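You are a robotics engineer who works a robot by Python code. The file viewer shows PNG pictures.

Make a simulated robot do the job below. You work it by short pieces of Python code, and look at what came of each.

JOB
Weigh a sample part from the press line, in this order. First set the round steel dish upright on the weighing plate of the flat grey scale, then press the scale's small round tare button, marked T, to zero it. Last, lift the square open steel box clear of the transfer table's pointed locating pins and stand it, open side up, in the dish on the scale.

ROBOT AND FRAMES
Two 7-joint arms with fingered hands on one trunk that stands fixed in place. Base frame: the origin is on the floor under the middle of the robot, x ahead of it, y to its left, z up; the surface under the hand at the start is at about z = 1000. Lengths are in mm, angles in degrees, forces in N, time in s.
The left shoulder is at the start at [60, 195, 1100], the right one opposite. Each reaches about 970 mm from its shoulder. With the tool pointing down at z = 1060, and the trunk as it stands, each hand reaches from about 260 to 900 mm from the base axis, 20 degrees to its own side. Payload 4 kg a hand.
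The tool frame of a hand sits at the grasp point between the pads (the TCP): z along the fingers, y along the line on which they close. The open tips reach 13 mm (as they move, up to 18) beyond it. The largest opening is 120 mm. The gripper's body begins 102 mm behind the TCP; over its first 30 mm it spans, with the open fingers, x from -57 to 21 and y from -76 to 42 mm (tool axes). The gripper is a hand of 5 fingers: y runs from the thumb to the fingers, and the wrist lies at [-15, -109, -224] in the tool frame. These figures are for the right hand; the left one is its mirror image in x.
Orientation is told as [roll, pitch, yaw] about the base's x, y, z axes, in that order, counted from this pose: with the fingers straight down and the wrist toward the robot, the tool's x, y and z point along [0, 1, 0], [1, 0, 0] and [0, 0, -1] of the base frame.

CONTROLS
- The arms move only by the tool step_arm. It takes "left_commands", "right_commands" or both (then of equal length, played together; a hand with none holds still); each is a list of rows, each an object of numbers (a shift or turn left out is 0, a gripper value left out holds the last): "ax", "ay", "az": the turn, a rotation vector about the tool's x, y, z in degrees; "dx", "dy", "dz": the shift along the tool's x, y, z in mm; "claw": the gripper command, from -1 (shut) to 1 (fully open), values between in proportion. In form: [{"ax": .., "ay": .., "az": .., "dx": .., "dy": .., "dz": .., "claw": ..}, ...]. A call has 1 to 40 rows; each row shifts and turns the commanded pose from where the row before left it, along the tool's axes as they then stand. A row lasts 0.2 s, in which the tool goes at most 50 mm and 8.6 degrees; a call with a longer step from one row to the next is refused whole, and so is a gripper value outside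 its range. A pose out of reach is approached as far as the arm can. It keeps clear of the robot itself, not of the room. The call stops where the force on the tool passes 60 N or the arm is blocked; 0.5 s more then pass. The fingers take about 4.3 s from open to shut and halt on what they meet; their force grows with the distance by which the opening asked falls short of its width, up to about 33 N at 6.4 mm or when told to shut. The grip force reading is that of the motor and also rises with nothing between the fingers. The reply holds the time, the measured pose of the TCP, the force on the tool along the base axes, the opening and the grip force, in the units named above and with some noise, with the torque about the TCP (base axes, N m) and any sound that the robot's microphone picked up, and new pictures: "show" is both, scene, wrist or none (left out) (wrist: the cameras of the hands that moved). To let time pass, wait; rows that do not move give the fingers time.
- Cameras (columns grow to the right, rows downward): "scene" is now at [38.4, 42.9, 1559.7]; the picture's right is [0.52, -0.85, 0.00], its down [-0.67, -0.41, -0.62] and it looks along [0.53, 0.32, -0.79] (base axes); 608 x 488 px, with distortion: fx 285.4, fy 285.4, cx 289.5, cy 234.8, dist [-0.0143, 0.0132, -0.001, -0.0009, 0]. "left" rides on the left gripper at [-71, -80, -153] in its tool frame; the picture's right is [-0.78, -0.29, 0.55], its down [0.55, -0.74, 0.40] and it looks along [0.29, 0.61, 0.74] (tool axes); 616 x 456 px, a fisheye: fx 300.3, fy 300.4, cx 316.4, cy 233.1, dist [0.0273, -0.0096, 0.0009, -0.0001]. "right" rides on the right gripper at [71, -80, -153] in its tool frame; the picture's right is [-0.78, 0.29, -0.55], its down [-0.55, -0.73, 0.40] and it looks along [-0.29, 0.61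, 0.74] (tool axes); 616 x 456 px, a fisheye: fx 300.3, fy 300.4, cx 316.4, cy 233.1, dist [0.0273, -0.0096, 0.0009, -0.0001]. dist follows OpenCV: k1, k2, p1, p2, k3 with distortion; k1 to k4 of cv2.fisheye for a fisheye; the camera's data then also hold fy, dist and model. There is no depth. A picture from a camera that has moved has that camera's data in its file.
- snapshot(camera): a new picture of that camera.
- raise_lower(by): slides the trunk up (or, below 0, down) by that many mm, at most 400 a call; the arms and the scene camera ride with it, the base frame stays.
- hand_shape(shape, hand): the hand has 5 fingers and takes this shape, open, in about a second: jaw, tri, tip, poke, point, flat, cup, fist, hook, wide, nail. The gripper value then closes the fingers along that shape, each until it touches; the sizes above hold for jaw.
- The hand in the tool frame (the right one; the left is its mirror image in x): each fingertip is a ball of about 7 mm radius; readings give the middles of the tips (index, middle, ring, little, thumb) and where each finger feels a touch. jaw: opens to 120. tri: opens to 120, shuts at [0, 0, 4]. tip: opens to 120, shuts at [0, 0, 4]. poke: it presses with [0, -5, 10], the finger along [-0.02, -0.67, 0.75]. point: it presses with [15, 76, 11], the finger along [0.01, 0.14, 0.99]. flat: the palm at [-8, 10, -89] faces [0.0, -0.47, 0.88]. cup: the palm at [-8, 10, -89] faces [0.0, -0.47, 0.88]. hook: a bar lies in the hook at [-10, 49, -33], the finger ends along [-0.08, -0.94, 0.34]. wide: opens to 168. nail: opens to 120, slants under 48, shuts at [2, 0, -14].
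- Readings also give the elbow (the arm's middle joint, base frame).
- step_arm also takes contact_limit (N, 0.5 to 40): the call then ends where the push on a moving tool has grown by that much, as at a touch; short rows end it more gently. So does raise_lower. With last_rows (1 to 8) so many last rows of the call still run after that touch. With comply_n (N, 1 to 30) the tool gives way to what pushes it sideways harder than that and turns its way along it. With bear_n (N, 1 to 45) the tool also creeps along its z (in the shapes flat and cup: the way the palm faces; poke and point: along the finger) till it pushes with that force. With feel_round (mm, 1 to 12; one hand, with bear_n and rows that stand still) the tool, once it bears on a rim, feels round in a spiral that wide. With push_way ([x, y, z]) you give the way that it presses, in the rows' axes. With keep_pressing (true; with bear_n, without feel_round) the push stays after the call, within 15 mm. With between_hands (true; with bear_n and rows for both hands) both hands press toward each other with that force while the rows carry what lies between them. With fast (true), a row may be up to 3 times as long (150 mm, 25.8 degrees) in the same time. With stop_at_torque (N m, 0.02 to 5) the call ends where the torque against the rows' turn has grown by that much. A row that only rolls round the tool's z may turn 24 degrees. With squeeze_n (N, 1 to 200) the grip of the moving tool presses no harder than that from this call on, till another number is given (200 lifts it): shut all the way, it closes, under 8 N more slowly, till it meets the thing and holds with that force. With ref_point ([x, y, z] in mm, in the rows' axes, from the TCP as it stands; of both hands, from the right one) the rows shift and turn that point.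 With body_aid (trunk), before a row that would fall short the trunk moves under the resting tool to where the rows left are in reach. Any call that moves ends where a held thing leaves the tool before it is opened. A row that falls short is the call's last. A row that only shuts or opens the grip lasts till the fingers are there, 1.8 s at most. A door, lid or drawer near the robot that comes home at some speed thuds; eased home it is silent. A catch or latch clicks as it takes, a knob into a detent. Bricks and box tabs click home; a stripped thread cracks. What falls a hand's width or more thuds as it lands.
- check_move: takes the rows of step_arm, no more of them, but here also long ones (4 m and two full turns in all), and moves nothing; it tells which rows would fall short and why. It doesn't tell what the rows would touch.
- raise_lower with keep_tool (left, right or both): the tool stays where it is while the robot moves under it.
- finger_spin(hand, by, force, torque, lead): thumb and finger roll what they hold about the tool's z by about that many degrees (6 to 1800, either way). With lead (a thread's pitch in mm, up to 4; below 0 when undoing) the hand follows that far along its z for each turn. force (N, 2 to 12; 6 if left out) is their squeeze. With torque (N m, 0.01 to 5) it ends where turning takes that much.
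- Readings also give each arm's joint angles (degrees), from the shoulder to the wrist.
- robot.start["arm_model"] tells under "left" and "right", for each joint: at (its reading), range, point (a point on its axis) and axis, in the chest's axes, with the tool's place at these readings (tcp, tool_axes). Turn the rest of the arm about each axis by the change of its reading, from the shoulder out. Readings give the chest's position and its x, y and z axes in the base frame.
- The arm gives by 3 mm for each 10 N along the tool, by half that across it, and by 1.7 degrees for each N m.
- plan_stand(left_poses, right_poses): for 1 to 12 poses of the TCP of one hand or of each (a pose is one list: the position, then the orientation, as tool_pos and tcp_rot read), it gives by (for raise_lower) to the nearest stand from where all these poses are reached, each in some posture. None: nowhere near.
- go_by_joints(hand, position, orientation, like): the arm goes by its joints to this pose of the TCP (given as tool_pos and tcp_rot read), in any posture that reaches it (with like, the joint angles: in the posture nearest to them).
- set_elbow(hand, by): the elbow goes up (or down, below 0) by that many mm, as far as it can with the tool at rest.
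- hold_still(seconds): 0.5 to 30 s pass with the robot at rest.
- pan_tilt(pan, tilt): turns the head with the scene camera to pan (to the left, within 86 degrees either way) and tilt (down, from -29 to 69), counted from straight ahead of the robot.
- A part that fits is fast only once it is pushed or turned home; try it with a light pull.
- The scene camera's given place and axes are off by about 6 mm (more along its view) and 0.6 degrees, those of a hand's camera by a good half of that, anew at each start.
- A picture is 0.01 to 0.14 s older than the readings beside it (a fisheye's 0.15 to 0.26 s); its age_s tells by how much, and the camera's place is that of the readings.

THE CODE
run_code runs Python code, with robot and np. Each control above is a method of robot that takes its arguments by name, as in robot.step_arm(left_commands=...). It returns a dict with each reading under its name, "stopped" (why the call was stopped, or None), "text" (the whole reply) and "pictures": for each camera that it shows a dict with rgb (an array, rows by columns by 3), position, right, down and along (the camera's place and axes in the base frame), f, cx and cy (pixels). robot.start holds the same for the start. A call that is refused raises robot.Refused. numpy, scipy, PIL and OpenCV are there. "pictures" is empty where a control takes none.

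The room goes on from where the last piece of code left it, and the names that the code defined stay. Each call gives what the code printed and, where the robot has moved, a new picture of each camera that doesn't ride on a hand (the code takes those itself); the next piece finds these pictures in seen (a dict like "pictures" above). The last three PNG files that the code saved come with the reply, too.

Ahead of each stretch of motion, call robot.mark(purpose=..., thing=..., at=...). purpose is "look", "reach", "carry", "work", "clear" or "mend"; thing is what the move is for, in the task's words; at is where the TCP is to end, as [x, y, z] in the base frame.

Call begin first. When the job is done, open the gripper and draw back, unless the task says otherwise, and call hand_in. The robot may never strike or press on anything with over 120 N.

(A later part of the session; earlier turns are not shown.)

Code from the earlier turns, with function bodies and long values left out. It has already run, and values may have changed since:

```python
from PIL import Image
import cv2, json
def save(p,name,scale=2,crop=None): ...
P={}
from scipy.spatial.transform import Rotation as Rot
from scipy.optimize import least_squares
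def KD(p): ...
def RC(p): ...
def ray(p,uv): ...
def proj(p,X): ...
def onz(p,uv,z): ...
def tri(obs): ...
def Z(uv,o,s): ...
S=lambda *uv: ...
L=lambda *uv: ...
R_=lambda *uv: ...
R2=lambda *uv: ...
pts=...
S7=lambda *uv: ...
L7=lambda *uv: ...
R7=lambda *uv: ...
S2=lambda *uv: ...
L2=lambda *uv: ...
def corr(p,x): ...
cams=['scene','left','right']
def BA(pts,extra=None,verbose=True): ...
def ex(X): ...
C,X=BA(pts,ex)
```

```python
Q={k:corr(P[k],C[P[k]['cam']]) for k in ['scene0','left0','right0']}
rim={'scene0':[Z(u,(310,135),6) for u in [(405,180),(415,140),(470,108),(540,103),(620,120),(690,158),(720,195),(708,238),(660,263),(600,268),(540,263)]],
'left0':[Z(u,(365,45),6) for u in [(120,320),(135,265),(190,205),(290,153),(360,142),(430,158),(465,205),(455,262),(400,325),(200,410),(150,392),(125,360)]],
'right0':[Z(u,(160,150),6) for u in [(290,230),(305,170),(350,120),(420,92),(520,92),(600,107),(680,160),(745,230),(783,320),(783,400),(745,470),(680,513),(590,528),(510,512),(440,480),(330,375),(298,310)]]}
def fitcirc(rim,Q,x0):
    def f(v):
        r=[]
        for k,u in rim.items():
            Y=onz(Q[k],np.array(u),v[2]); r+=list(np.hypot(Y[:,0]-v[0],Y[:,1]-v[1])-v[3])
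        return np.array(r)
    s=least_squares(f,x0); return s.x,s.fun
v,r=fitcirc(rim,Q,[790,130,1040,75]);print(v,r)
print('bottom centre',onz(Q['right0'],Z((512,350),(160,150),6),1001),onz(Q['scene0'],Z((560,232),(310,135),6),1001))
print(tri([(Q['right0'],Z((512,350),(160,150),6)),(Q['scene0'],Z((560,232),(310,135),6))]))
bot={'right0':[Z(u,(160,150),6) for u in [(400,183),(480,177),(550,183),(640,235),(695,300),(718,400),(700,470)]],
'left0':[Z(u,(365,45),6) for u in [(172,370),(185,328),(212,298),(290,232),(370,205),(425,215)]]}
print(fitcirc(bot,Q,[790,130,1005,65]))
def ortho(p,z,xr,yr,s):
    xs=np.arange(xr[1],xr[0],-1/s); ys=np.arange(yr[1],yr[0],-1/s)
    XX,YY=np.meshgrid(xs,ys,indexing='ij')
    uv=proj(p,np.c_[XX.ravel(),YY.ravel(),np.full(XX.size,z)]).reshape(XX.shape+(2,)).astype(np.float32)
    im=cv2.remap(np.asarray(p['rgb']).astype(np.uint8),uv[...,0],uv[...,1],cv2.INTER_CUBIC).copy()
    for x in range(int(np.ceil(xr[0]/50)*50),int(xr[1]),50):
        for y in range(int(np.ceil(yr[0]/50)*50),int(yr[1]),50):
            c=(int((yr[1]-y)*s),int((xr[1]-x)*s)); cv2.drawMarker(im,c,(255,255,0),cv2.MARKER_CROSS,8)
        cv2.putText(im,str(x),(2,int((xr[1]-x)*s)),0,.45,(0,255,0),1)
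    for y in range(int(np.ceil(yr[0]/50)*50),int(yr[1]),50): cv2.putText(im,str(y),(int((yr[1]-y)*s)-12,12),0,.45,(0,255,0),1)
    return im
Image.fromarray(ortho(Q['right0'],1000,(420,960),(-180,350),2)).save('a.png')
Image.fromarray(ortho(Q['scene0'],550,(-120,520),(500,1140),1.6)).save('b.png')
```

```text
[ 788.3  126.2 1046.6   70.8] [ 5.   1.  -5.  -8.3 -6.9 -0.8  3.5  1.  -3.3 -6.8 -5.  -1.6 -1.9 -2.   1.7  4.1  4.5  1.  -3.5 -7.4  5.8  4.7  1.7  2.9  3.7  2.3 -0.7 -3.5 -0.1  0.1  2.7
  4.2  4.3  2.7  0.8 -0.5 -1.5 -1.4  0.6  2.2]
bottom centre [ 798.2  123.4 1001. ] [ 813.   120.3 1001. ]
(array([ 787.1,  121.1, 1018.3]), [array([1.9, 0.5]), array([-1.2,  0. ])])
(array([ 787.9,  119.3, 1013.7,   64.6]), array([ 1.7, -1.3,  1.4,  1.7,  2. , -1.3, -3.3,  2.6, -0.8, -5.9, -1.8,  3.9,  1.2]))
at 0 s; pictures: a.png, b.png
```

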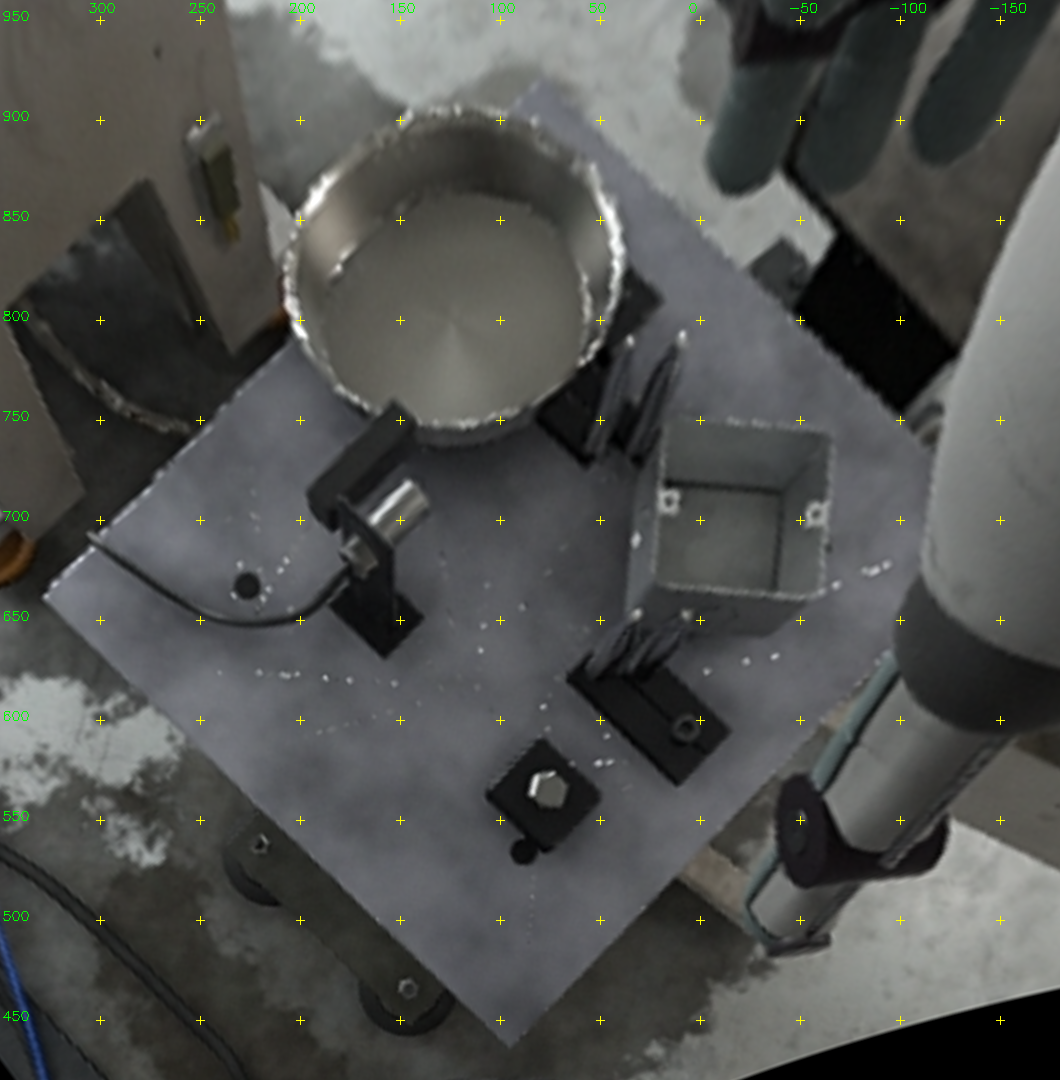

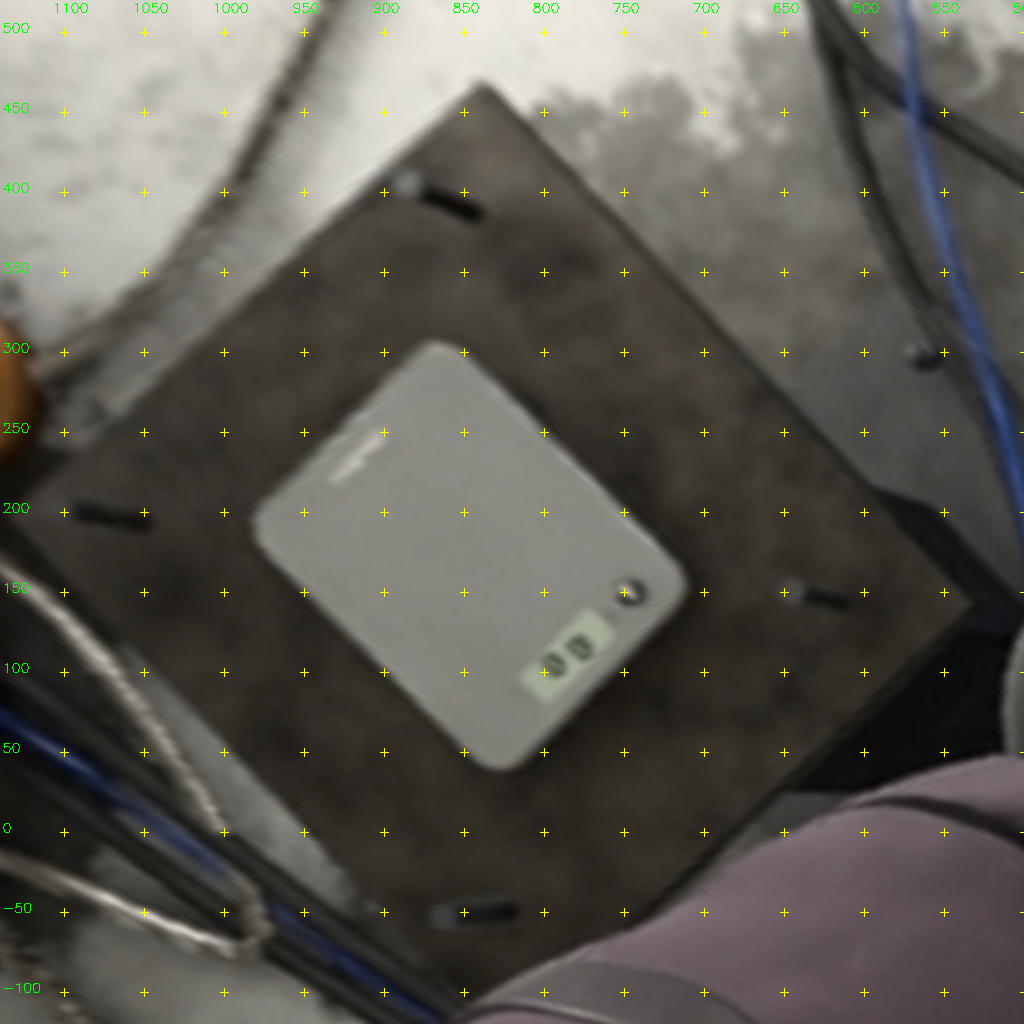

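```python
def fitcirc3(rim,Q,x0):
    def f(v):
        n=np.array([v[4],v[5],1.]);n/=np.linalg.norm(n);r=[]
        for k,u in rim.items():
            d=ray(Q[k],np.array(u));o=Q[k]['position'];t=((v[:3]-o)@n)/(d@n);Y=o+d*t[:,None]
            r+=list(np.linalg.norm(Y-v[:3],axis=1)-v[3])
        return np.array(r)
    s=least_squares(f,x0); return s.x,s.fun
v,r=fitcirc3(rim,Q,[790,130,1040,75,0,0]);print(np.round(v,3).tolist(),r)
dish=v
v2,r=fitcirc3(bot,Q,[790,130,1010,65,v[4],v[5]]);print(np.round(v2,3).tolist(),r)
def T3(*obs):
    return tri([(Q[p['name']],uv) for p,uv in obs])
print('guard far top corner',T3(L(318,335),R_(366,385),S(470,203)))
print('guard near top corner',T3(L(355,338),R_(385,432),S(485,218)))
print('guard back',T3(L(290,445),R_(150,413),S(360,218)))
print('sensor end',T3(L(398,368),R_(328,528),S(470,250)))
print('plate corners',T3(L(941,403),R_(637,1198),S(708,615)),T3(L(941,478),R_(513,1250),S(632,635)))
def circ(c,n,r,N=72):
    n=np.array(n,float);n/=np.linalg.norm(n);a=np.cross([0,1,0],n);a/=np.linalg.norm(a);b=np.cross(n,a)
    t=np.linspace(0,2*np.pi,N,endpoint=False);return np.array(c)+r*(np.cos(t)[:,None]*a+np.sin(t)[:,None]*b)
def overlay(p,Xs,name,scale,crop):
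    im=Image.fromarray(np.asarray(p['rgb']).astype(np.uint8)).crop(crop)
    im=np.array(im.resize((int(im.width*scale),int(im.height*scale)),Image.LANCZOS))
    cols=[(255,0,0),(0,255,0),(0,160,255),(255,255,0),(255,0,255)]
    for i,X_ in enumerate(Xs):
        for u in proj(p,np.array(X_).reshape(-1,3)):
            c=(u-np.array(crop[:2])+.5)*scale-.5
            if np.all(np.abs(c)<1e4): cv2.circle(im,(int(round(c[0])),int(round(c[1]))),2,cols[i%5],-1)
    Image.fromarray(im).save(name)
n=np.array([v[4],v[5],1]);n/=np.linalg.norm(n)
Xs=[circ(v[:3],n,v[3]),circ(v[:3]-n*35,n,v[3]-6),v[:3]-n*37]
overlay(Q['scene0'],Xs,'a.png',10,(360,135,450,205));overlay(Q['left0'],Xs,'b.png',10,(375,55,465,135));overlay(Q['right0'],Xs,'c.png',9,(195,155,305,255))
```

```text
[790.688, 126.504, 1045.001, 73.796, 0.072, 0.069] [ 1.4 -0.8 -0.1 -0.7 -2.8 -3.1 -0.8 -0.3  0.3 -0.7  0.7 -1.7  2.2  2.7  1.2 -0.  -0.3 -0.1 -0.7 -3.6  1.1 -0.6 -1.8 -0.1  1.   0.8 -0.3 -1.5  2.3  0.7  0.8
  0.2  0.3  0.4  0.9  1.5  1.   0.6 -0.1  0. ]
[792.029, 127.309, 1003.986, 69.753, 0.021, 0.214] [-0.8 -1.2  2.1  0.5 -0.3 -1.2  0.   0.4  2.1 -2.  -1.4  1.2  0.7]
guard far top corner (array([ 711.7,  151.7, 1074.7]), [array([-0. ,  0.7]), array([0.3, 0.5]), array([ 0.3, -0.5])])
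guard near top corner (array([ 704.6,  142.3, 1073. ]), [array([-0.4, -0.1]), array([-0.1,  0.4]), array([0.1, 0.1])])
guard back (array([ 671.6,  188.5, 1077.8]), [array([0., 1.]), array([0.2, 0.5]), array([ 0.4, -0.7])])
sensor end (array([ 674.9,  141.2, 1076.6]), [array([0.6, 0. ]), array([ 0.7, -0.5]), array([-0.5, -0.1])])
plate corners (array([ 591.4,  -10.9, 1011.1]), [array([-0.8, -0.7]), array([-0.1,  0.7]), array([-0.1,  0.5])]) (array([ 565.7,   13.1, 1010.7]), [array([-0.3, -0.1]), array([0.4, 0.3]), array([-0.2,  0.1])])
at 0 s; pictures: a.png, b.png, c.png
```

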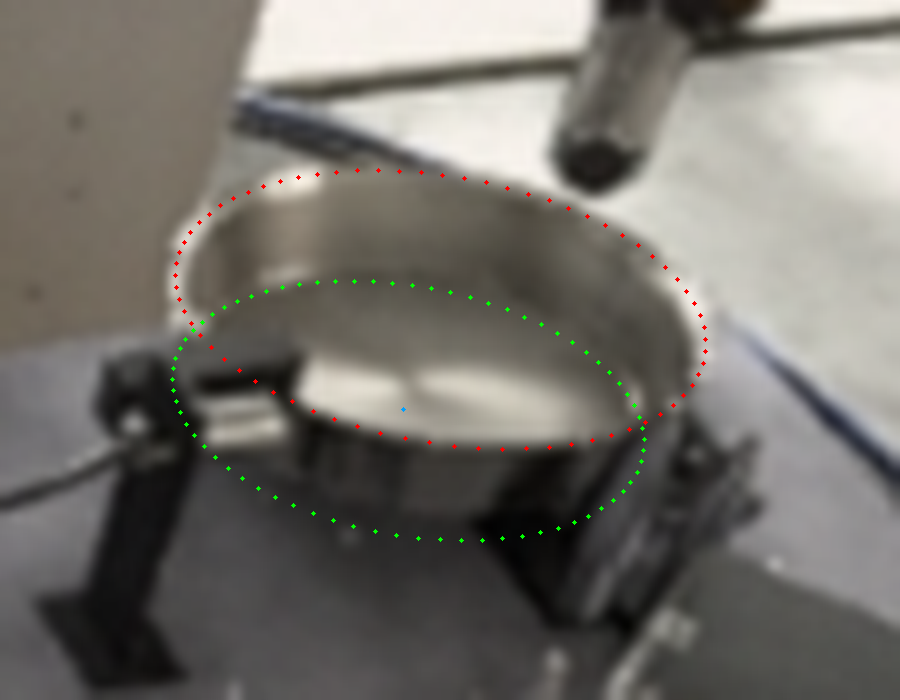

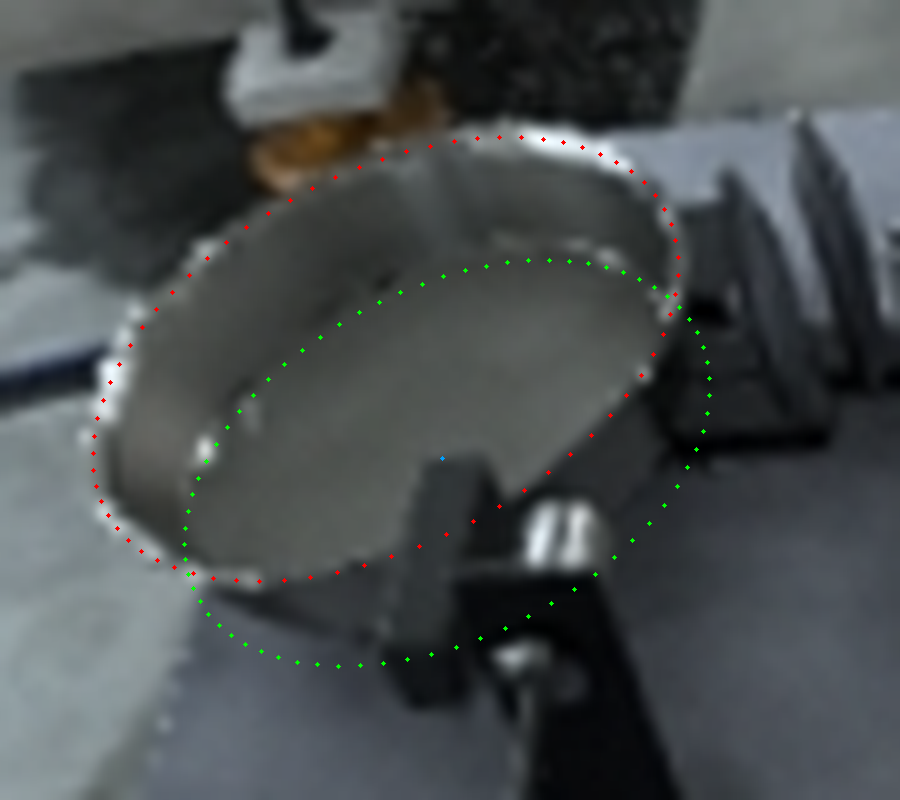

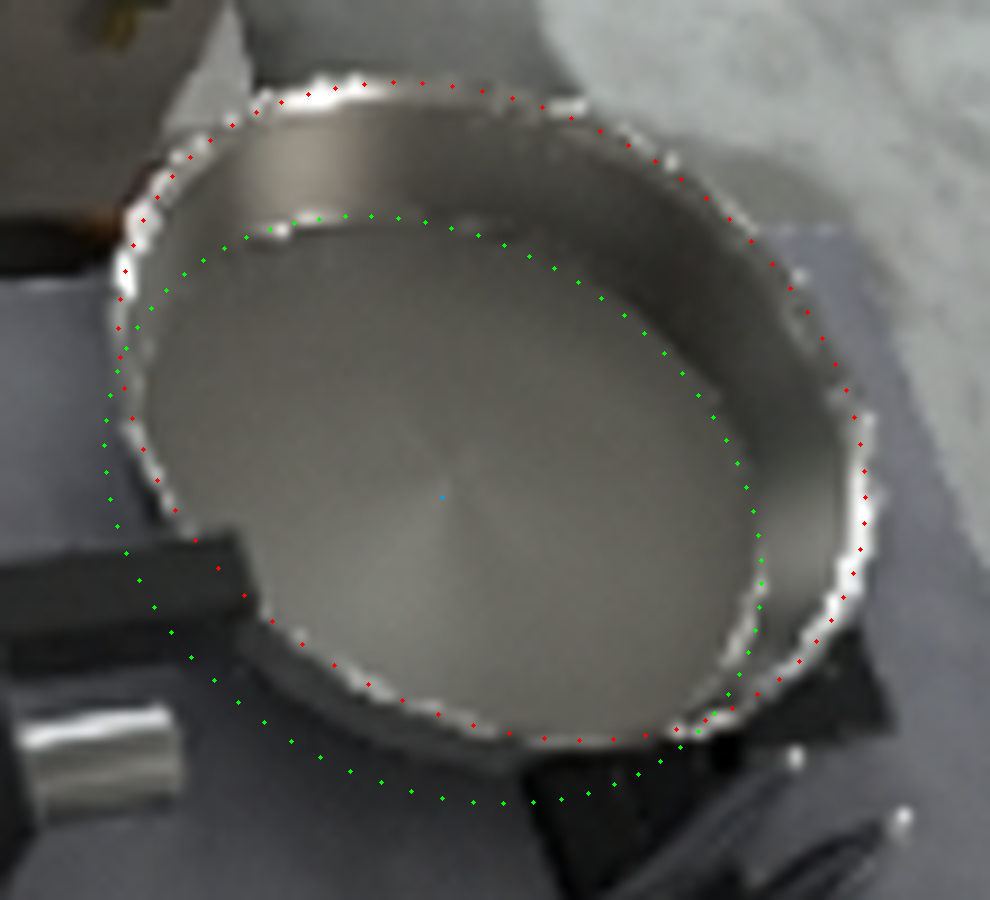

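```python
from scipy.spatial.transform import Slerp
from scipy.interpolate import PchipInterpolator, CubicSpline
R0=np.array([[0,1,0],[1,0,0],[0,0,-1.]]).T
def Rof(rpy): return Rot.from_euler('xyz',rpy,degrees=True).as_matrix()@R0
def rpyof(R): return Rot.from_matrix(R@R0.T).as_euler('xyz',degrees=True)
last=robot.start
def pose(h,r=None):
    r=r or last
    return np.array(r[h+'_tool_pos'],float),Rof(r[h+'_tcp_rot'])
def rows_from(poses,claws=None):
    out=[]
    for i in range(1,len(poses)):
        (p0,Ra),(p1,Rb)=poses[i-1],poses[i]
        d=Ra.T@(p1-p0);a=np.degrees(Rot.from_matrix(Ra.T@Rb).as_rotvec())
        row=dict(dx=float(d[0]),dy=float(d[1]),dz=float(d[2]),ax=float(a[0]),ay=float(a[1]),az=float(a[2]))
        if claws is not None and claws[i-1] is not None: row['claw']=float(claws[i-1])
        out.append(row)
    return out
def ease(N,a=0.25):
    t=(np.arange(N)+.5)/N; v=np.minimum(1,np.minimum(t,1-t)/a) if a>0 else np.ones(N)
    v=np.maximum(v,.2); return np.r_[0,np.cumsum(v)]/v.sum()
def bez(ctrl,M=400):
    from scipy.interpolate import BSpline
    c=np.array(ctrl,float);k=min(len(c)-1,2)
    t=np.r_[np.zeros(k),np.linspace(0,1,len(c)-k+1),np.ones(k)]
    return BSpline(t,c,k)(np.linspace(0,1,M))
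def path(ctrl,Ra,Rb,N=None,vmax=40,wmax=7,a=.25,rspan=(0,1)):
    c=bez(ctrl);s=np.r_[0,np.cumsum(np.linalg.norm(np.diff(c,axis=0),axis=1))]
    sl=Slerp([0,1],Rot.from_matrix([Ra,Rb]))
    for n in ([N] if N else range(1,200)):
        e=ease(n,a);pp=np.stack([np.interp(e*s[-1],s,c[:,j]) for j in range(3)],1)
        RR=sl(np.clip((e-rspan[0])/(rspan[1]-rspan[0]),0,1))
        st=np.linalg.norm(np.diff(pp,axis=0),axis=1).max();w=np.degrees((RR[:-1].inv()*RR[1:]).magnitude()).max()
        if N or (st<=vmax and w<=wmax): break
    return list(zip(pp,RR.as_matrix()))
def Rz_n(n,yaw):
    z=-np.array(n,float)/np.linalg.norm(n);y=np.array([np.cos(np.radians(yaw)),np.sin(np.radians(yaw)),0]);y-=z*(y@z);y/=np.linalg.norm(y)
    return np.stack([np.cross(y,z),y,z],1)
def show(r,h='left'):
    global last
    last=r
    for k in r:
        if k in('t','stopped') or k.startswith(h) or 'chest pos' in k or 'sound' in k: print(k,r[k])
print('bolster',T3(S2(549,250),R2(190,112)),T3(S2(818,225),R2(573,157)))
print('ram',T3(S2(632,118),L2(385,262)),T3(S2(768,108),L2(512,135)))
Rg=Rz_n(n,20);print(rpyof(Rg))
for ps in [[790,126,1030,*rpyof(Rg)],[790,126,1150,*rpyof(Rg)],[188,863,575,0,0,75],[135,670,560,0,0,65],[680,-2,1035,0,0,-94],[680,-2,1150,0,0,-94],[188,863,590,0,0,10]]:
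    print(ps,robot.plan_stand(left_poses=[[float(x) for x in ps]])['text'])
pl,Rl=pose('left');pr,Rr=pose('right')
PR=path([pr,[470,-250,1300]],Rr,Rof([0,0,15]))
print(len(PR),robot.check_move(right_commands=rows_from(PR))['text'])
```

```text
bolster (array([1038.5,  752.1,  851.3]), [array([-0., -0.]), array([0., 0.])]) (array([1586.1,  275.5,  805.3]), [array([ 0.4, -0.1]), array([-0.5, -0.1])])
ram (array([1356.6,  751.7, 1072.7]), [array([-4.4, -9.8]), array([10.8,  0.6])]) (array([1401.6,  427.4, 1102.9]), [array([ 0.1, -0.6]), array([0.4, 0.3])])
[-2.3  5.2 19.8]
[790, 126, 1030, np.float64(-2.317216200965393), np.float64(5.197702281409682), np.float64(19.789963674509732)] by: 0.0
[790, 126, 1150, np.float64(-2.317216200965393), np.float64(5.197702281409682), np.float64(19.789963674509732)] by: None
[188, 863, 575, 0, 0, 75] by: -200.0
[135, 670, 560, 0, 0, 65] by: 0.0
[680, -2, 1035, 0, 0, -94] by: 0.0
[680, -2, 1150, 0, 0, -94] by: None
[188, 863, 590, 0, 0, 10] by: -200.0
13 every row is in reach
right fingertips at the last pose, as now bent (base frame): [[532.0, -229.0, 1295.0], [536.0, -245.0, 1295.0], [542.0, -261.0, 1300.0], [547.0, -275.0, 1318.0], [404.0, -269.0, 1298.0]]
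at 0 s; pictures: scene
```

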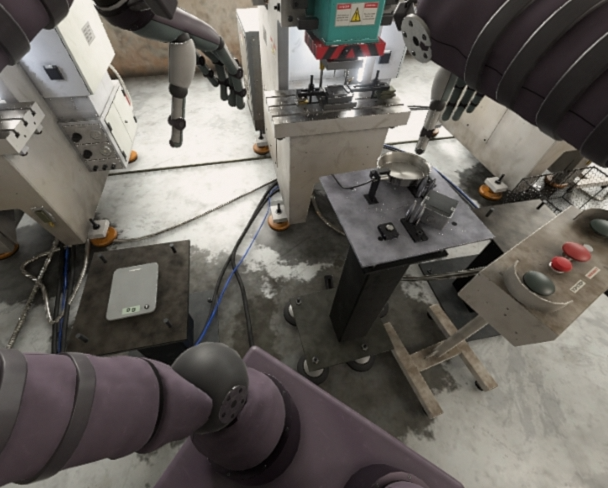

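```python
AM=robot.start['arm_model']
def fk(h,q,chest=np.array([-0.6,0.2,1099.])):
    m=AM[h];R=np.eye(3);t=np.zeros(3);pts_=[]
    for i in range(7):
        a=np.array(m['axis'][i]);a/=np.linalg.norm(a);p=np.array(m['point'][i])
        pts_.append(R@p+t+chest)
        Ri=cv2.Rodrigues(a*np.radians(q[i]-m['at'][i]))[0];t=R@(p-Ri@p)+t;R=R@Ri
    return R@np.array(m['tcp'])+t+chest,R@np.array(m['tool_axes']).T,np.array(pts_)
def ik(h,p,R,q0,cz=1099.,w=0.02):
    rg=np.array(AM[h]['range']);q0=np.clip(q0,rg[:,0]+1,rg[:,1]-1)
    def f(q):
        a,B,_=fk(h,q,np.array([0,0,cz]));return np.r_[a-p,3*np.degrees(cv2.Rodrigues(R.T@B)[0].ravel()),w*(q-q0)]
    s=least_squares(f,q0,bounds=(rg[:,0],rg[:,1]),max_nfev=60);return s.x,np.linalg.norm(s.fun[:6])
q0=np.array(robot.start['left_joint angles'])
for e in [2,10,20,30,40,60]:
    q=q0.copy();q[3]=e;pp=fk('left',q)[2];print(e,np.linalg.norm(pp[5]-pp[1]))
def wd(p,R,cz): return np.linalg.norm(np.array(p)+R@np.array([15,-109,-224])-np.array([60,195,cz]))
def chk(targets,h='left'):
    ps=[pose(h)]+[(np.array(p,float),R) for p,R in targets]
    print(robot.check_move(**{h+'_commands':rows_from(ps)})['text'])
for p,R in [([790,126,1030],Rg),([790,126,1080],Rg),([680,-2,1035],Rof([0,0,-94])),([680,-2,1130],Rof([0,0,-94])),([680,-2,1130],Rof([0,0,-4])),([188,863,575],Rof([0,0,75])),([188,863,575],Rof([0,0,10]))]:
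    for cz in [1099,1160,900]:
        q,e=ik('left',np.array(p),R,q0,cz);print(p,rpyof(R),cz,round(wd(p,R,cz)),q,round(e,1),fk('left',q,np.array([0,0,cz]))[2][3])
```

```text
2 710.6435186334816
10 714.6053208945664
20 714.6983101055934
30 709.3934051628443
40 698.7319199621505
60 661.713031199452
[790, 126, 1030] [-2.3  5.2 19.8] 1099 664 [-19.3  50.8  -7.8  63.5 -38.7  47.4  52.9] 0.0 [ 340.8  172.  1313.5]
[790, 126, 1030] [-2.3  5.2 19.8] 1160 651 [-20.5  54.1 -13.   68.1 -37.6  39.2  55.8] 0.0 [ 349.5  160.6 1361. ]
[790, 126, 1030] [-2.3  5.2 19.8] 900 738 [-11.5  60.9  54.8  22.4 -87.2  86.5  40.8] 9.1 [ 365.1  157.8 1075.8]
[790, 126, 1080] [-2.3  5.2 19.8] 1099 678 [-18.8  49.8  -4.1  57.2 -38.8  54.8  49.7] 0.0 [ 337.5  175.  1318. ]
[790, 126, 1080] [-2.3  5.2 19.8] 1160 661 [-19.5  51.3  -8.6  64.5 -38.7  45.9  53.5] 0.0 [ 342.   170.6 1372.7]
[790, 126, 1080] [-2.3  5.2 19.8] 900 764 [-12.7  57.9  56.1  22.3 -88.9  86.2  40.7] 23.8 [ 354.5  158.9 1093.3]
[680, -2, 1035] [  0.   0. -94.] 1099 668 [ -1.1  54.1  35.7  55.9 -12.4  71.5 -67.2] 0.0 [ 362.   229.6 1279.9]
[680, -2, 1035] [  0.   0. -94.] 1160 656 [  1.8  56.8  35.7  61.3 -13.7  64.8 -69.2] 0.0 [ 371.1  239.7 1322.2]
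[680, -2, 1035] [  0.   0. -94.] 900 741 [-11.3  67.1 112.5  22.3 -86.7 108.1 -52.4] 11.5 [ 365.2  154.4 1074.8]
[680, -2, 1130] [  0.   0. -94.] 1099 697 [ -7.2  54.2  37.7  40.2 -13.9  85.4 -63.5] 0.1 [ 357.   198.8 1291.4]
[680, -2, 1130] [  0.   0. -94.] 1160 677 [ -3.   53.4  36.   51.6 -12.2  75.8 -66. ] 0.0 [ 358.6  221.5 1348. ]
[680, -2, 1130] [  0.   0. -94.] 900 792 [-13.4  60.7 115.   22.3 -89.  106.1 -49.6] 42.6 [ 342.5  160.8 1110.8]
[680, -2, 1130] [ 0.  0. -4.] 1099 598 [-30.5  32.1  -0.2  87.2 -46.8  43.7  49.7] 0.0 [ 248.   184.4 1399.2]
[680, -2, 1130] [ 0.  0. -4.] 1160 575 [-32.9  34.4  -6.6  94.1 -50.2  34.3  55.9] 0.0 [ 254.4  172.  1455.4]
[680, -2, 1130] [ 0.  0. -4.] 900 706 [-33.1  41.4   9.4  40.4 -41.2  78.5  29.5] 0.1 [ 274.1  136.9 1176.5]
[188, 863, 575] [ 0.  0. 75.] 1099 647 [73.  67.8 -6.8 62.4 -4.1 -6.4  5.2] 0.0 [ 154.3  534.5 1080.3]
[188, 863, 575] [ 0.  0. 75.] 1160 677 [74.3 79.1 -6.6 49.1 -5.5 -4.5  6.8] 0.0 [ 150.9  524.3 1072.1]
[188, 863, 575] [ 0.  0. 75.] 900 582 [69.5 39.5 -8.1 83.4 -3.8  1.   3.8] 0.0 [ 142.6  503.  1051.8]
[188, 863, 575] [ 0.  0. 10.] 1099 729 [ 94.4  96.4 113.9  22.5 -82.7  59.8 -78.4] 4.7 [ 66.4 517.4 955.6]
[188, 863, 575] [ 0.  0. 10.] 1160 756 [ 84.5  94.3 -34.7  22.4 -90.  -52.7  58.5] 21.7 [ 71.2 502.4 987.1]
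[188, 863, 575] [ 0.  0. 10.] 900 672 [ 95.7  53.9  29.5  48.   12.3  52.6 -85.4] 0.0 [ 47.1 541.6 966.3]
at 0 s; pictures: none, as the robot has not moved
```

```python
def chk2(targets):
    ps=[pose('left')]+[(np.array(p,float),R) for p,R in targets]
    rr=[pose('right')]+[(np.array([470,-250,1300.]),Rof([0,0,15]))]*len(targets)
    print(robot.check_move(left_commands=rows_from(ps),right_commands=rows_from(rr))['text'])
chk2([([600,220,1250],Rof([0,0,12])),([780,128,1110],Rg),([790,126,1030],Rg),([795,130,1110],Rg),([560,480,1120],Rof([0,0,40])),([250,800,800],Rof([0,0,70])),([188,863,650],Rof([0,0,75])),([188,863,560],Rof([0,0,75]))])
chk2([([450,330,1250],Rof([0,0,-30])),([680,-2,1130],Rof([0,0,-94])),([680,-2,1035],Rof([0,0,-94])),([680,-2,1140],Rof([0,0,-94])),([500,400,1140],Rof([0,0,-20])),([250,800,800],Rof([0,0,50])),([188,863,650],Rof([0,0,60])),([188,863,570],Rof([0,0,60]))])
for k,o in {'ped near btn':[S2(1078,566),L2(1158,128),R2(750,770)],'red':[S2(1152,503),L2(1100,59)],'far btn':[S2(1203,455),L2(1057,15)]}.items(): print(k,T3(*o))
```

```text
every row is in reach
left fingertips at the last pose, as now bent (base frame): [[210.0, 926.0, 557.0], [194.0, 930.0, 557.0], [178.0, 935.0, 562.0], [164.0, 940.0, 580.0], [170.0, 798.0, 560.0]]
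right fingertips at the last pose, as now bent (base frame): [[532.0, -229.0, 1295.0], [537.0, -245.0, 1295.0], [542.0, -261.0, 1300.0], [547.0, -275.0, 1318.0], [404.0, -269.0, 1298.0]]
every row is in reach
left fingertips at the last pose, as now bent (base frame): [[226.0, 918.0, 567.0], [211.0, 926.0, 567.0], [197.0, 936.0, 572.0], [185.0, 944.0, 590.0], [154.0, 805.0, 570.0]]
right fingertips at the last pose, as now bent (base frame): [[532.0, -229.0, 1295.0], [537.0, -245.0, 1295.0], [542.0, -261.0, 1300.0], [547.0, -275.0, 1318.0], [404.0, -269.0, 1298.0]]
ped near btn (array([ 630. , -270.5,  974.7]), [array([-1.1,  0.2]), array([ 0.6, -0.3]), array([ 0.3, -0.7])])
red (array([ 786.1, -346.4,  971.8]), [array([-0.5,  0.4]), array([-0.2, -0.5])])
far btn (array([ 910.3, -400.4,  977.4]), [array([-0.1,  0.1]), array([-0. , -0.1])])
at 0 s; pictures: scene
```

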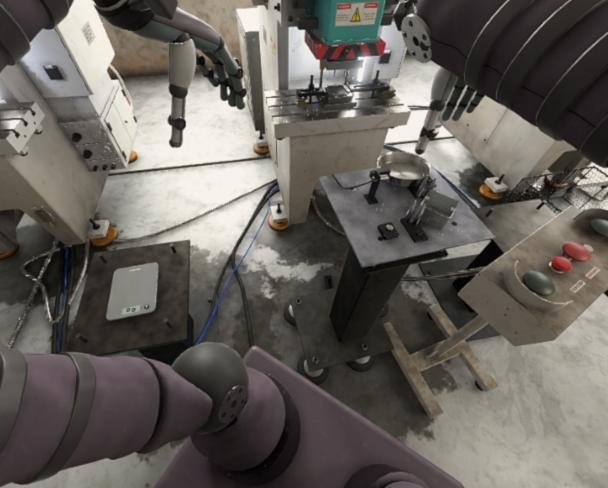

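```python
robot.mark(purpose="reach",thing="round steel dish",at=[790,126,1028])
r=robot.hand_shape(shape='wide',hand='left');show(r)
def snap(c,name):
    r=robot.snapshot(camera=c);p=r['pictures'][c];p['name']=name;p['cam']=c;P[name]=p;Q[name]=corr(p,C[c]);return Q[name]
def tipsW(r=None,h='left'):
    r=r or last;p,R=pose(h,r);return np.array(r[h+'_fingertips'])@R.T+p
s=snap('scene','scene1');l=snap('left','left1')
overlay(s,[tipsW()],'a.png',5,(90,0,290,180));overlay(l,[tipsW()],'b.png',2,(0,0,616,456))
```

```text
stopped None
t 0.9
left_tool_pos [324.3, 367.4, 1327.6]
left_tcp_rot [-0.1, 0.1, 0.0]
left_contact_force [-0.3, 0.4, -0.4]
left_ft_torque [-0.02, 0.03, -0.02]
left_opening 167.2
left_grip_force 0.1
left_shape wide
left_fingertips [[-5.8, 89.7, -10.9], [10.3, 89.8, -12.0], [27.5, 89.8, -15.7], [44.4, 87.9, -32.0], [-0.2, -89.9, -14.8]]
left_joint angles [0.4, -33.4, 6.3, 103.8, -16.9, 73.3, -1.2]
left_elbow [-101.2, 299.3, 1398.6]
chest position [-0.6, 0.2, 1099.0]
at 1 s; pictures: scene, a.png, b.png
```

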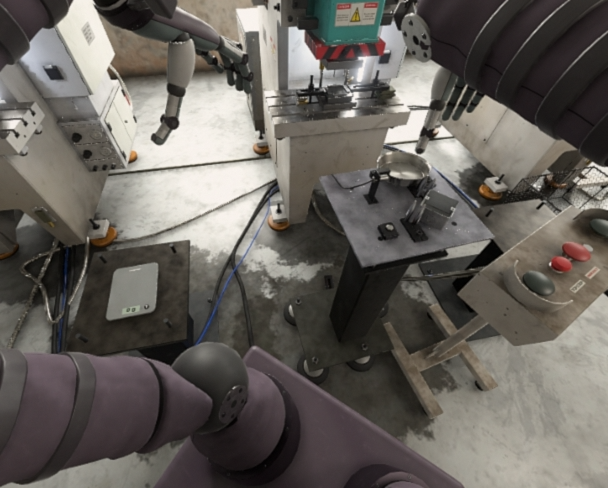

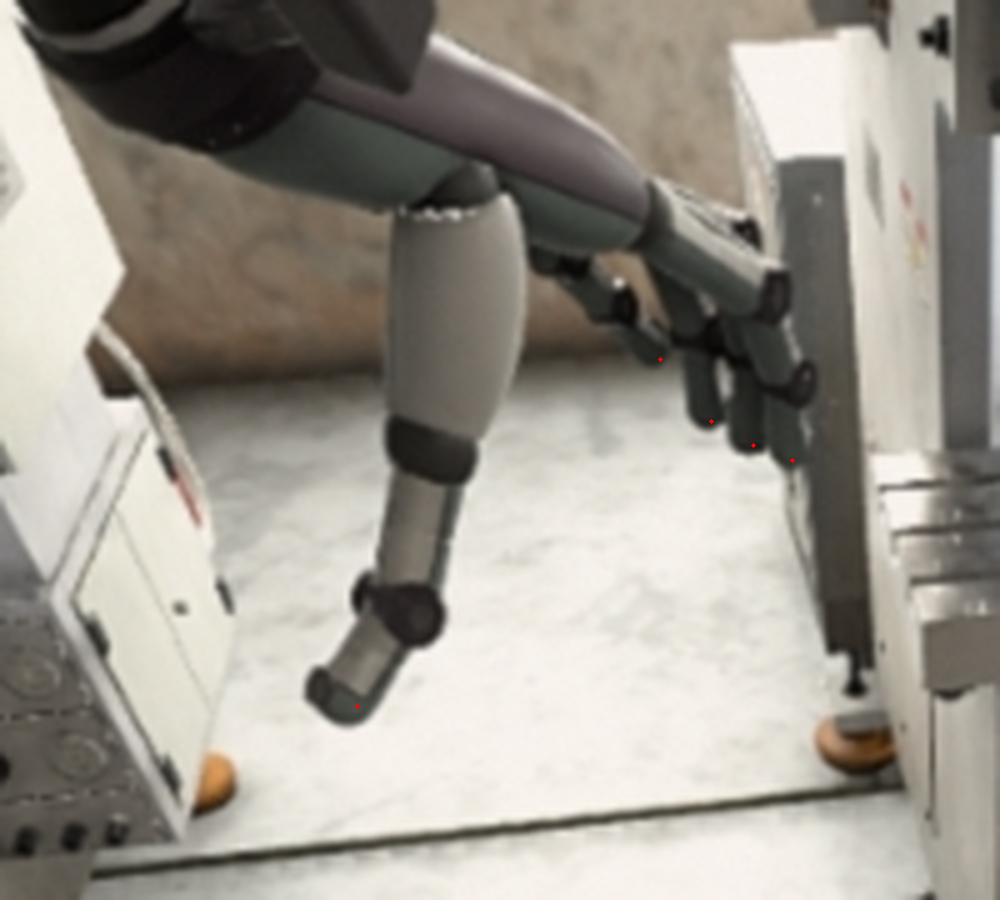

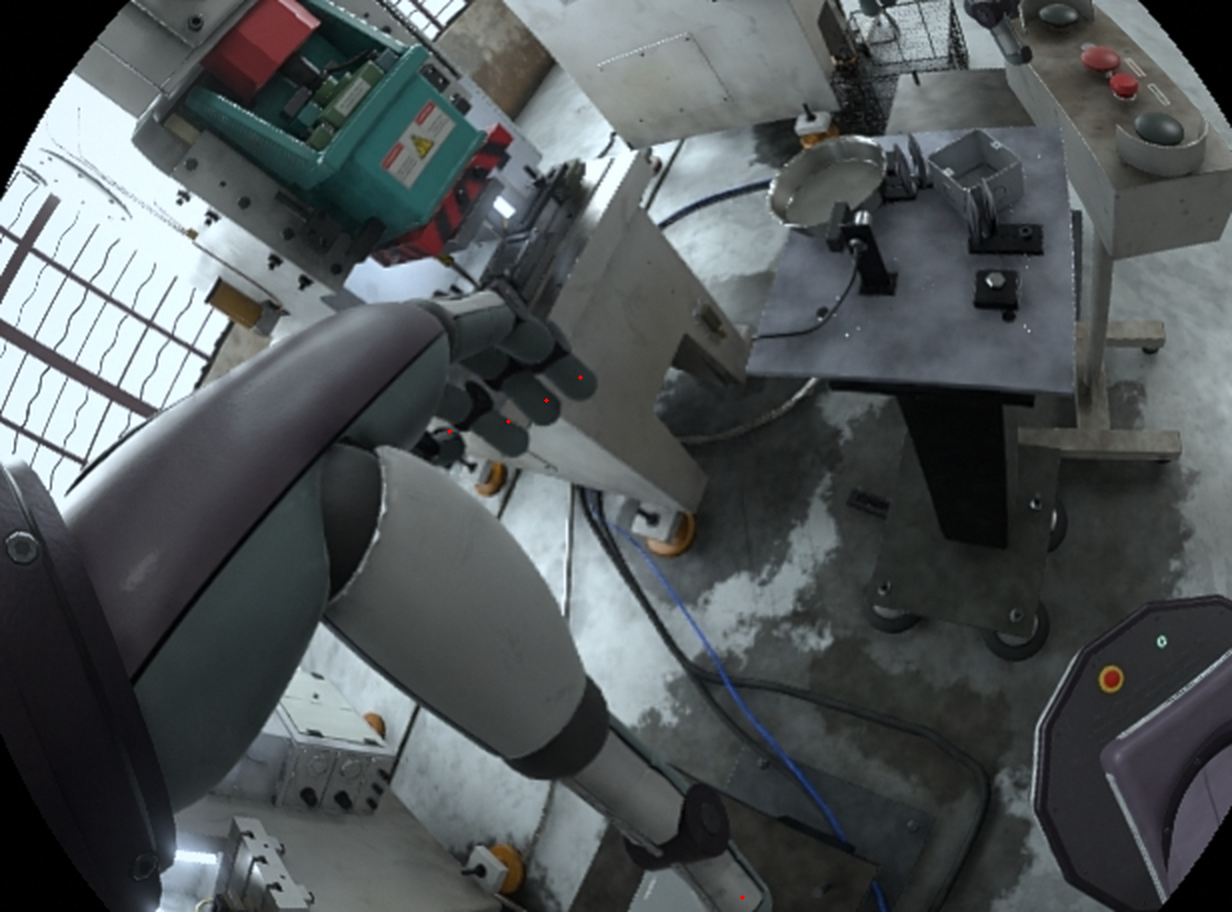

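```python
def ontoolx(p,uv,x,r=None,h='left'):
    t,R=pose(h,r);o=R.T@(p['position']-t);d=R.T@ray(p,uv);return o+d*(x-o[0])/d[0]
for nm,uv,x in [('thumb tip',(345,695),0),('thumb IP',(405,608),0),('thumb MCP',(432,450),0),('thumb cmc',(462,195),0),('idx tip',(788,448),-6),('idx dip',(785,385),-6),('idx pip',(760,295),-6),('idx mcp',(650,215),-6)]:
    print(nm,ontoolx(Q['scene1'],Z(uv,(90,0),5),x))
def sideview(p,r,x,h='left',s=4):
    t,R=pose(h,r);ys=np.arange(-120,120,1/s);zs=np.arange(-150,50,1/s);ZZ,YY=np.meshgrid(zs,ys,indexing='ij')
    W=np.c_[np.full(ZZ.size,x),YY.ravel(),ZZ.ravel()]@R.T+t
    uv=proj(p,W).reshape(ZZ.shape+(2,)).astype(np.float32)
    im=cv2.remap(np.asarray(p['rgb']).astype(np.uint8),uv[...,0],uv[...,1],cv2.INTER_CUBIC).copy()
    for y in range(-120,120,20):
        for z in range(-140,50,20): cv2.drawMarker(im,(int((y+120)*s),int((z+150)*s)),(255,0,0) if y==0 and z==0 else (255,255,0),cv2.MARKER_CROSS,8)
    return im
Image.fromarray(sideview(Q['scene1'],last,-2)).save('a.png');Image.fromarray(sideview(Q['scene0'],robot.start,-2)).save('b.png')
```

```text
thumb tip [  0.  -91.9 -18.9]
thumb IP [  0.  -66.1 -30.9]
thumb MCP [  0.  -43.5 -62.9]
thumb cmc [   0.   -14.  -111.2]
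idx tip [ -6.   88.3 -15.4]
idx dip [ -6.   90.1 -34.3]
idx pip [ -6.   82.9 -62.3]
idx mcp [ -6.   41.9 -93.7]
at 1 s; pictures: a.png, b.png
```

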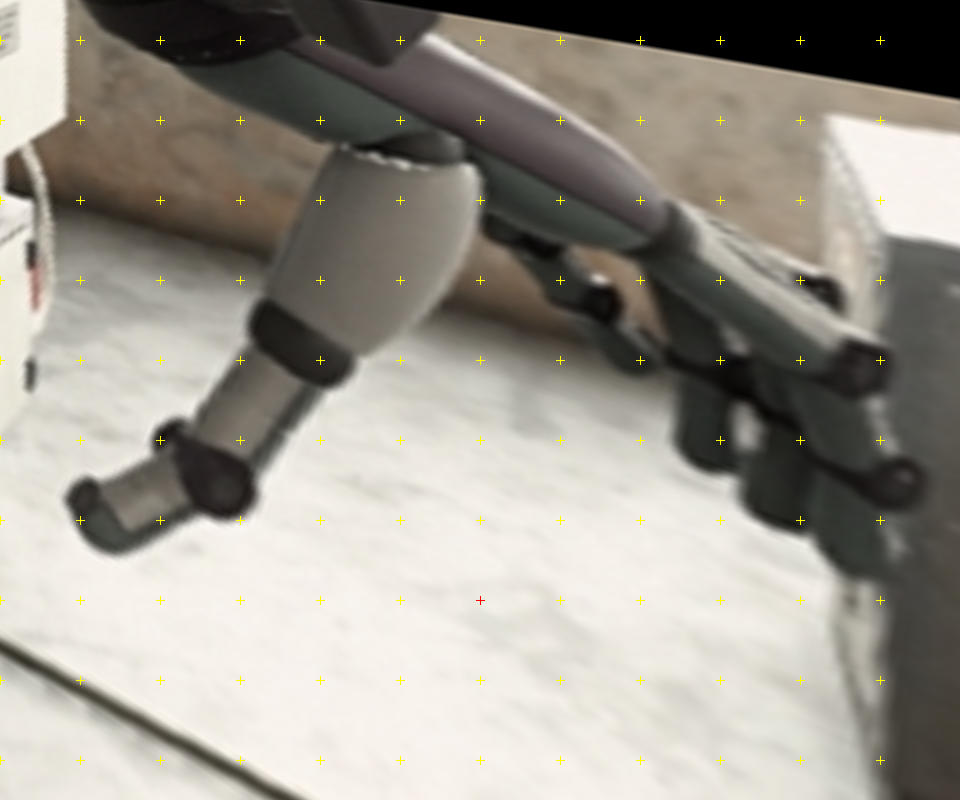

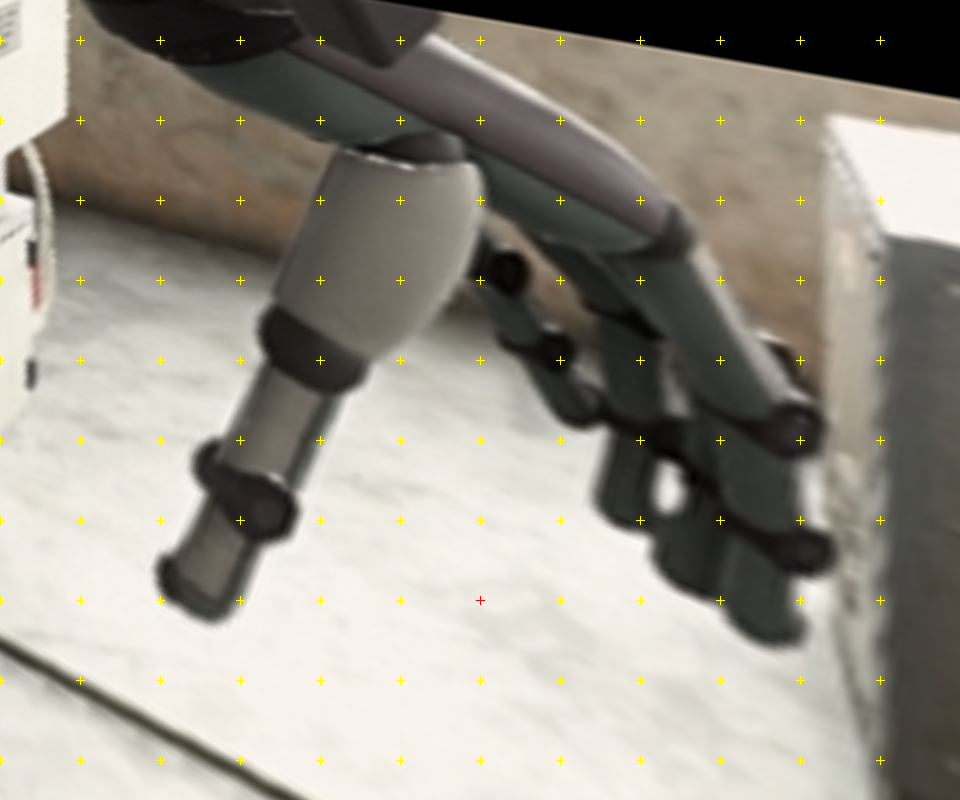

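```python
def claw(op,mx=120): return 2*op/mx-1
robot.mark(purpose="reach",thing="round steel dish",at=[762,187,1027])
r=robot.hand_shape(shape='tri',hand='left');show(r)
pl,Rl=pose('left');pr,Rr=pose('right')
Rpre=Rof([0,-32,-62])
PL=path([pl,[640,300,1260],[748,218,1125]],Rl,Rpre,vmax=42)
N=len(PL)-1
PR=path([pr,[540,-260,1280]],Rr,Rof([0,0,25]),N=N)
rl=rows_from(PL,[claw(36)]*N);rr=rows_from(PR)
t=robot.check_move(left_commands=rl,right_commands=rr)['text'];print(N,t)
if t.startswith('every row'):
    r=robot.step_arm(left_commands=rl,right_commands=rr);show(r);show(r,'right')
    st2=r
    s=snap('scene','scene2');l=snap('left','left2');q=snap('right','right2')
    Xs=[circ(dish[:3],n,dish[3]),tipsW(),[X[k] for k in X if X[k][2]>900]]
    overlay(l,Xs,'a.png',2,(0,0,616,456));overlay(q,Xs,'b.png',2,(0,0,616,456))
```

```text
stopped None
t 1.8
left_tool_pos [324.1, 367.4, 1327.6]
left_tcp_rot [-0.1, 0.1, 0.1]
left_contact_force [-0.3, 0.6, -0.1]
left_ft_torque [0.0, 0.0, 0.0]
left_opening 119.5
left_grip_force 0.1
left_shape tri
left_fingertips [[-9.3, 68.3, 3.9], [9.2, 67.8, 3.6], [24.6, -10.2, -62.5], [38.1, -10.1, -68.8], [0.3, -68.4, 1.3]]
left_joint angles [0.4, -33.4, 6.3, 103.8, -16.9, 73.4, -1.1]
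left_elbow [-101.2, 299.3, 1398.6]
chest position [-0.6, 0.2, 1099.0]
16 every row is in reach
left fingertips at the last pose, as now bent (base frame): [[768.0, 159.0, 1159.0], [784.0, 167.0, 1159.0], [750.0, 264.0, 1174.0], [760.0, 274.0, 1179.0], [721.0, 267.0, 1090.0]]
right fingertips at the last pose, as now bent (base frame): [[597.0, -227.0, 1275.0], [604.0, -242.0, 1275.0], [612.0, -257.0, 1280.0], [619.0, -270.0, 1298.0], [478.0, -289.0, 1278.0]]
stopped None
t 6.3
left_tool_pos [748.3, 215.8, 1126.9]
left_tcp_rot [0.2, -31.9, -62.3]
left_contact_force [0.5, 0.6, 1.3]
left_ft_torque [0.01, 0.0, 0.0]
left_opening 35.3
left_grip_force 0.0
left_shape tri
left_fingertips [[-8.6, 25.4, 4.2], [9.4, 25.0, 5.1], [23.8, -9.9, -65.7], [36.7, -11.3, -73.1], [-0.1, -25.6, 4.3]]
left_joint angles [5.8, 42.6, -9.1, 47.2, 55.6, 73.6, -87.9]
left_elbow [322.4, 307.0, 1309.8]
left joints allow a turn about the tool's z of [20.0, -170.0]
chest position [2.2, 0.3, 1098.9]
stopped None
t 6.3
right_tool_pos [540.1, -260.0, 1279.7]
right_tcp_rot [0.0, -0.2, 25.1]
right_contact_force [0.4, -0.2, 0.0]
right_ft_torque [0.01, -0.01, -0.01]
right_opening 119.7
right_grip_force 0.0
right_shape jaw
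right_fingertips [[6.3, 67.6, 5.0], [-10.9, 67.1, 4.7], [-28.1, 68.0, 0.6], [-43.3, 69.1, -18.0], [-0.6, -67.6, 1.4]]
right_joint angles [-10.8, -1.4, 1.8, 88.1, -10.0, 61.4, -16.1]
right_elbow [87.6, -309.4, 1435.0]
right joints allow a turn about the tool's z of [130.0, -80.0]
chest position [2.2, 0.3, 1098.9]
at 6 s; pictures: scene, a.png, b.png
```

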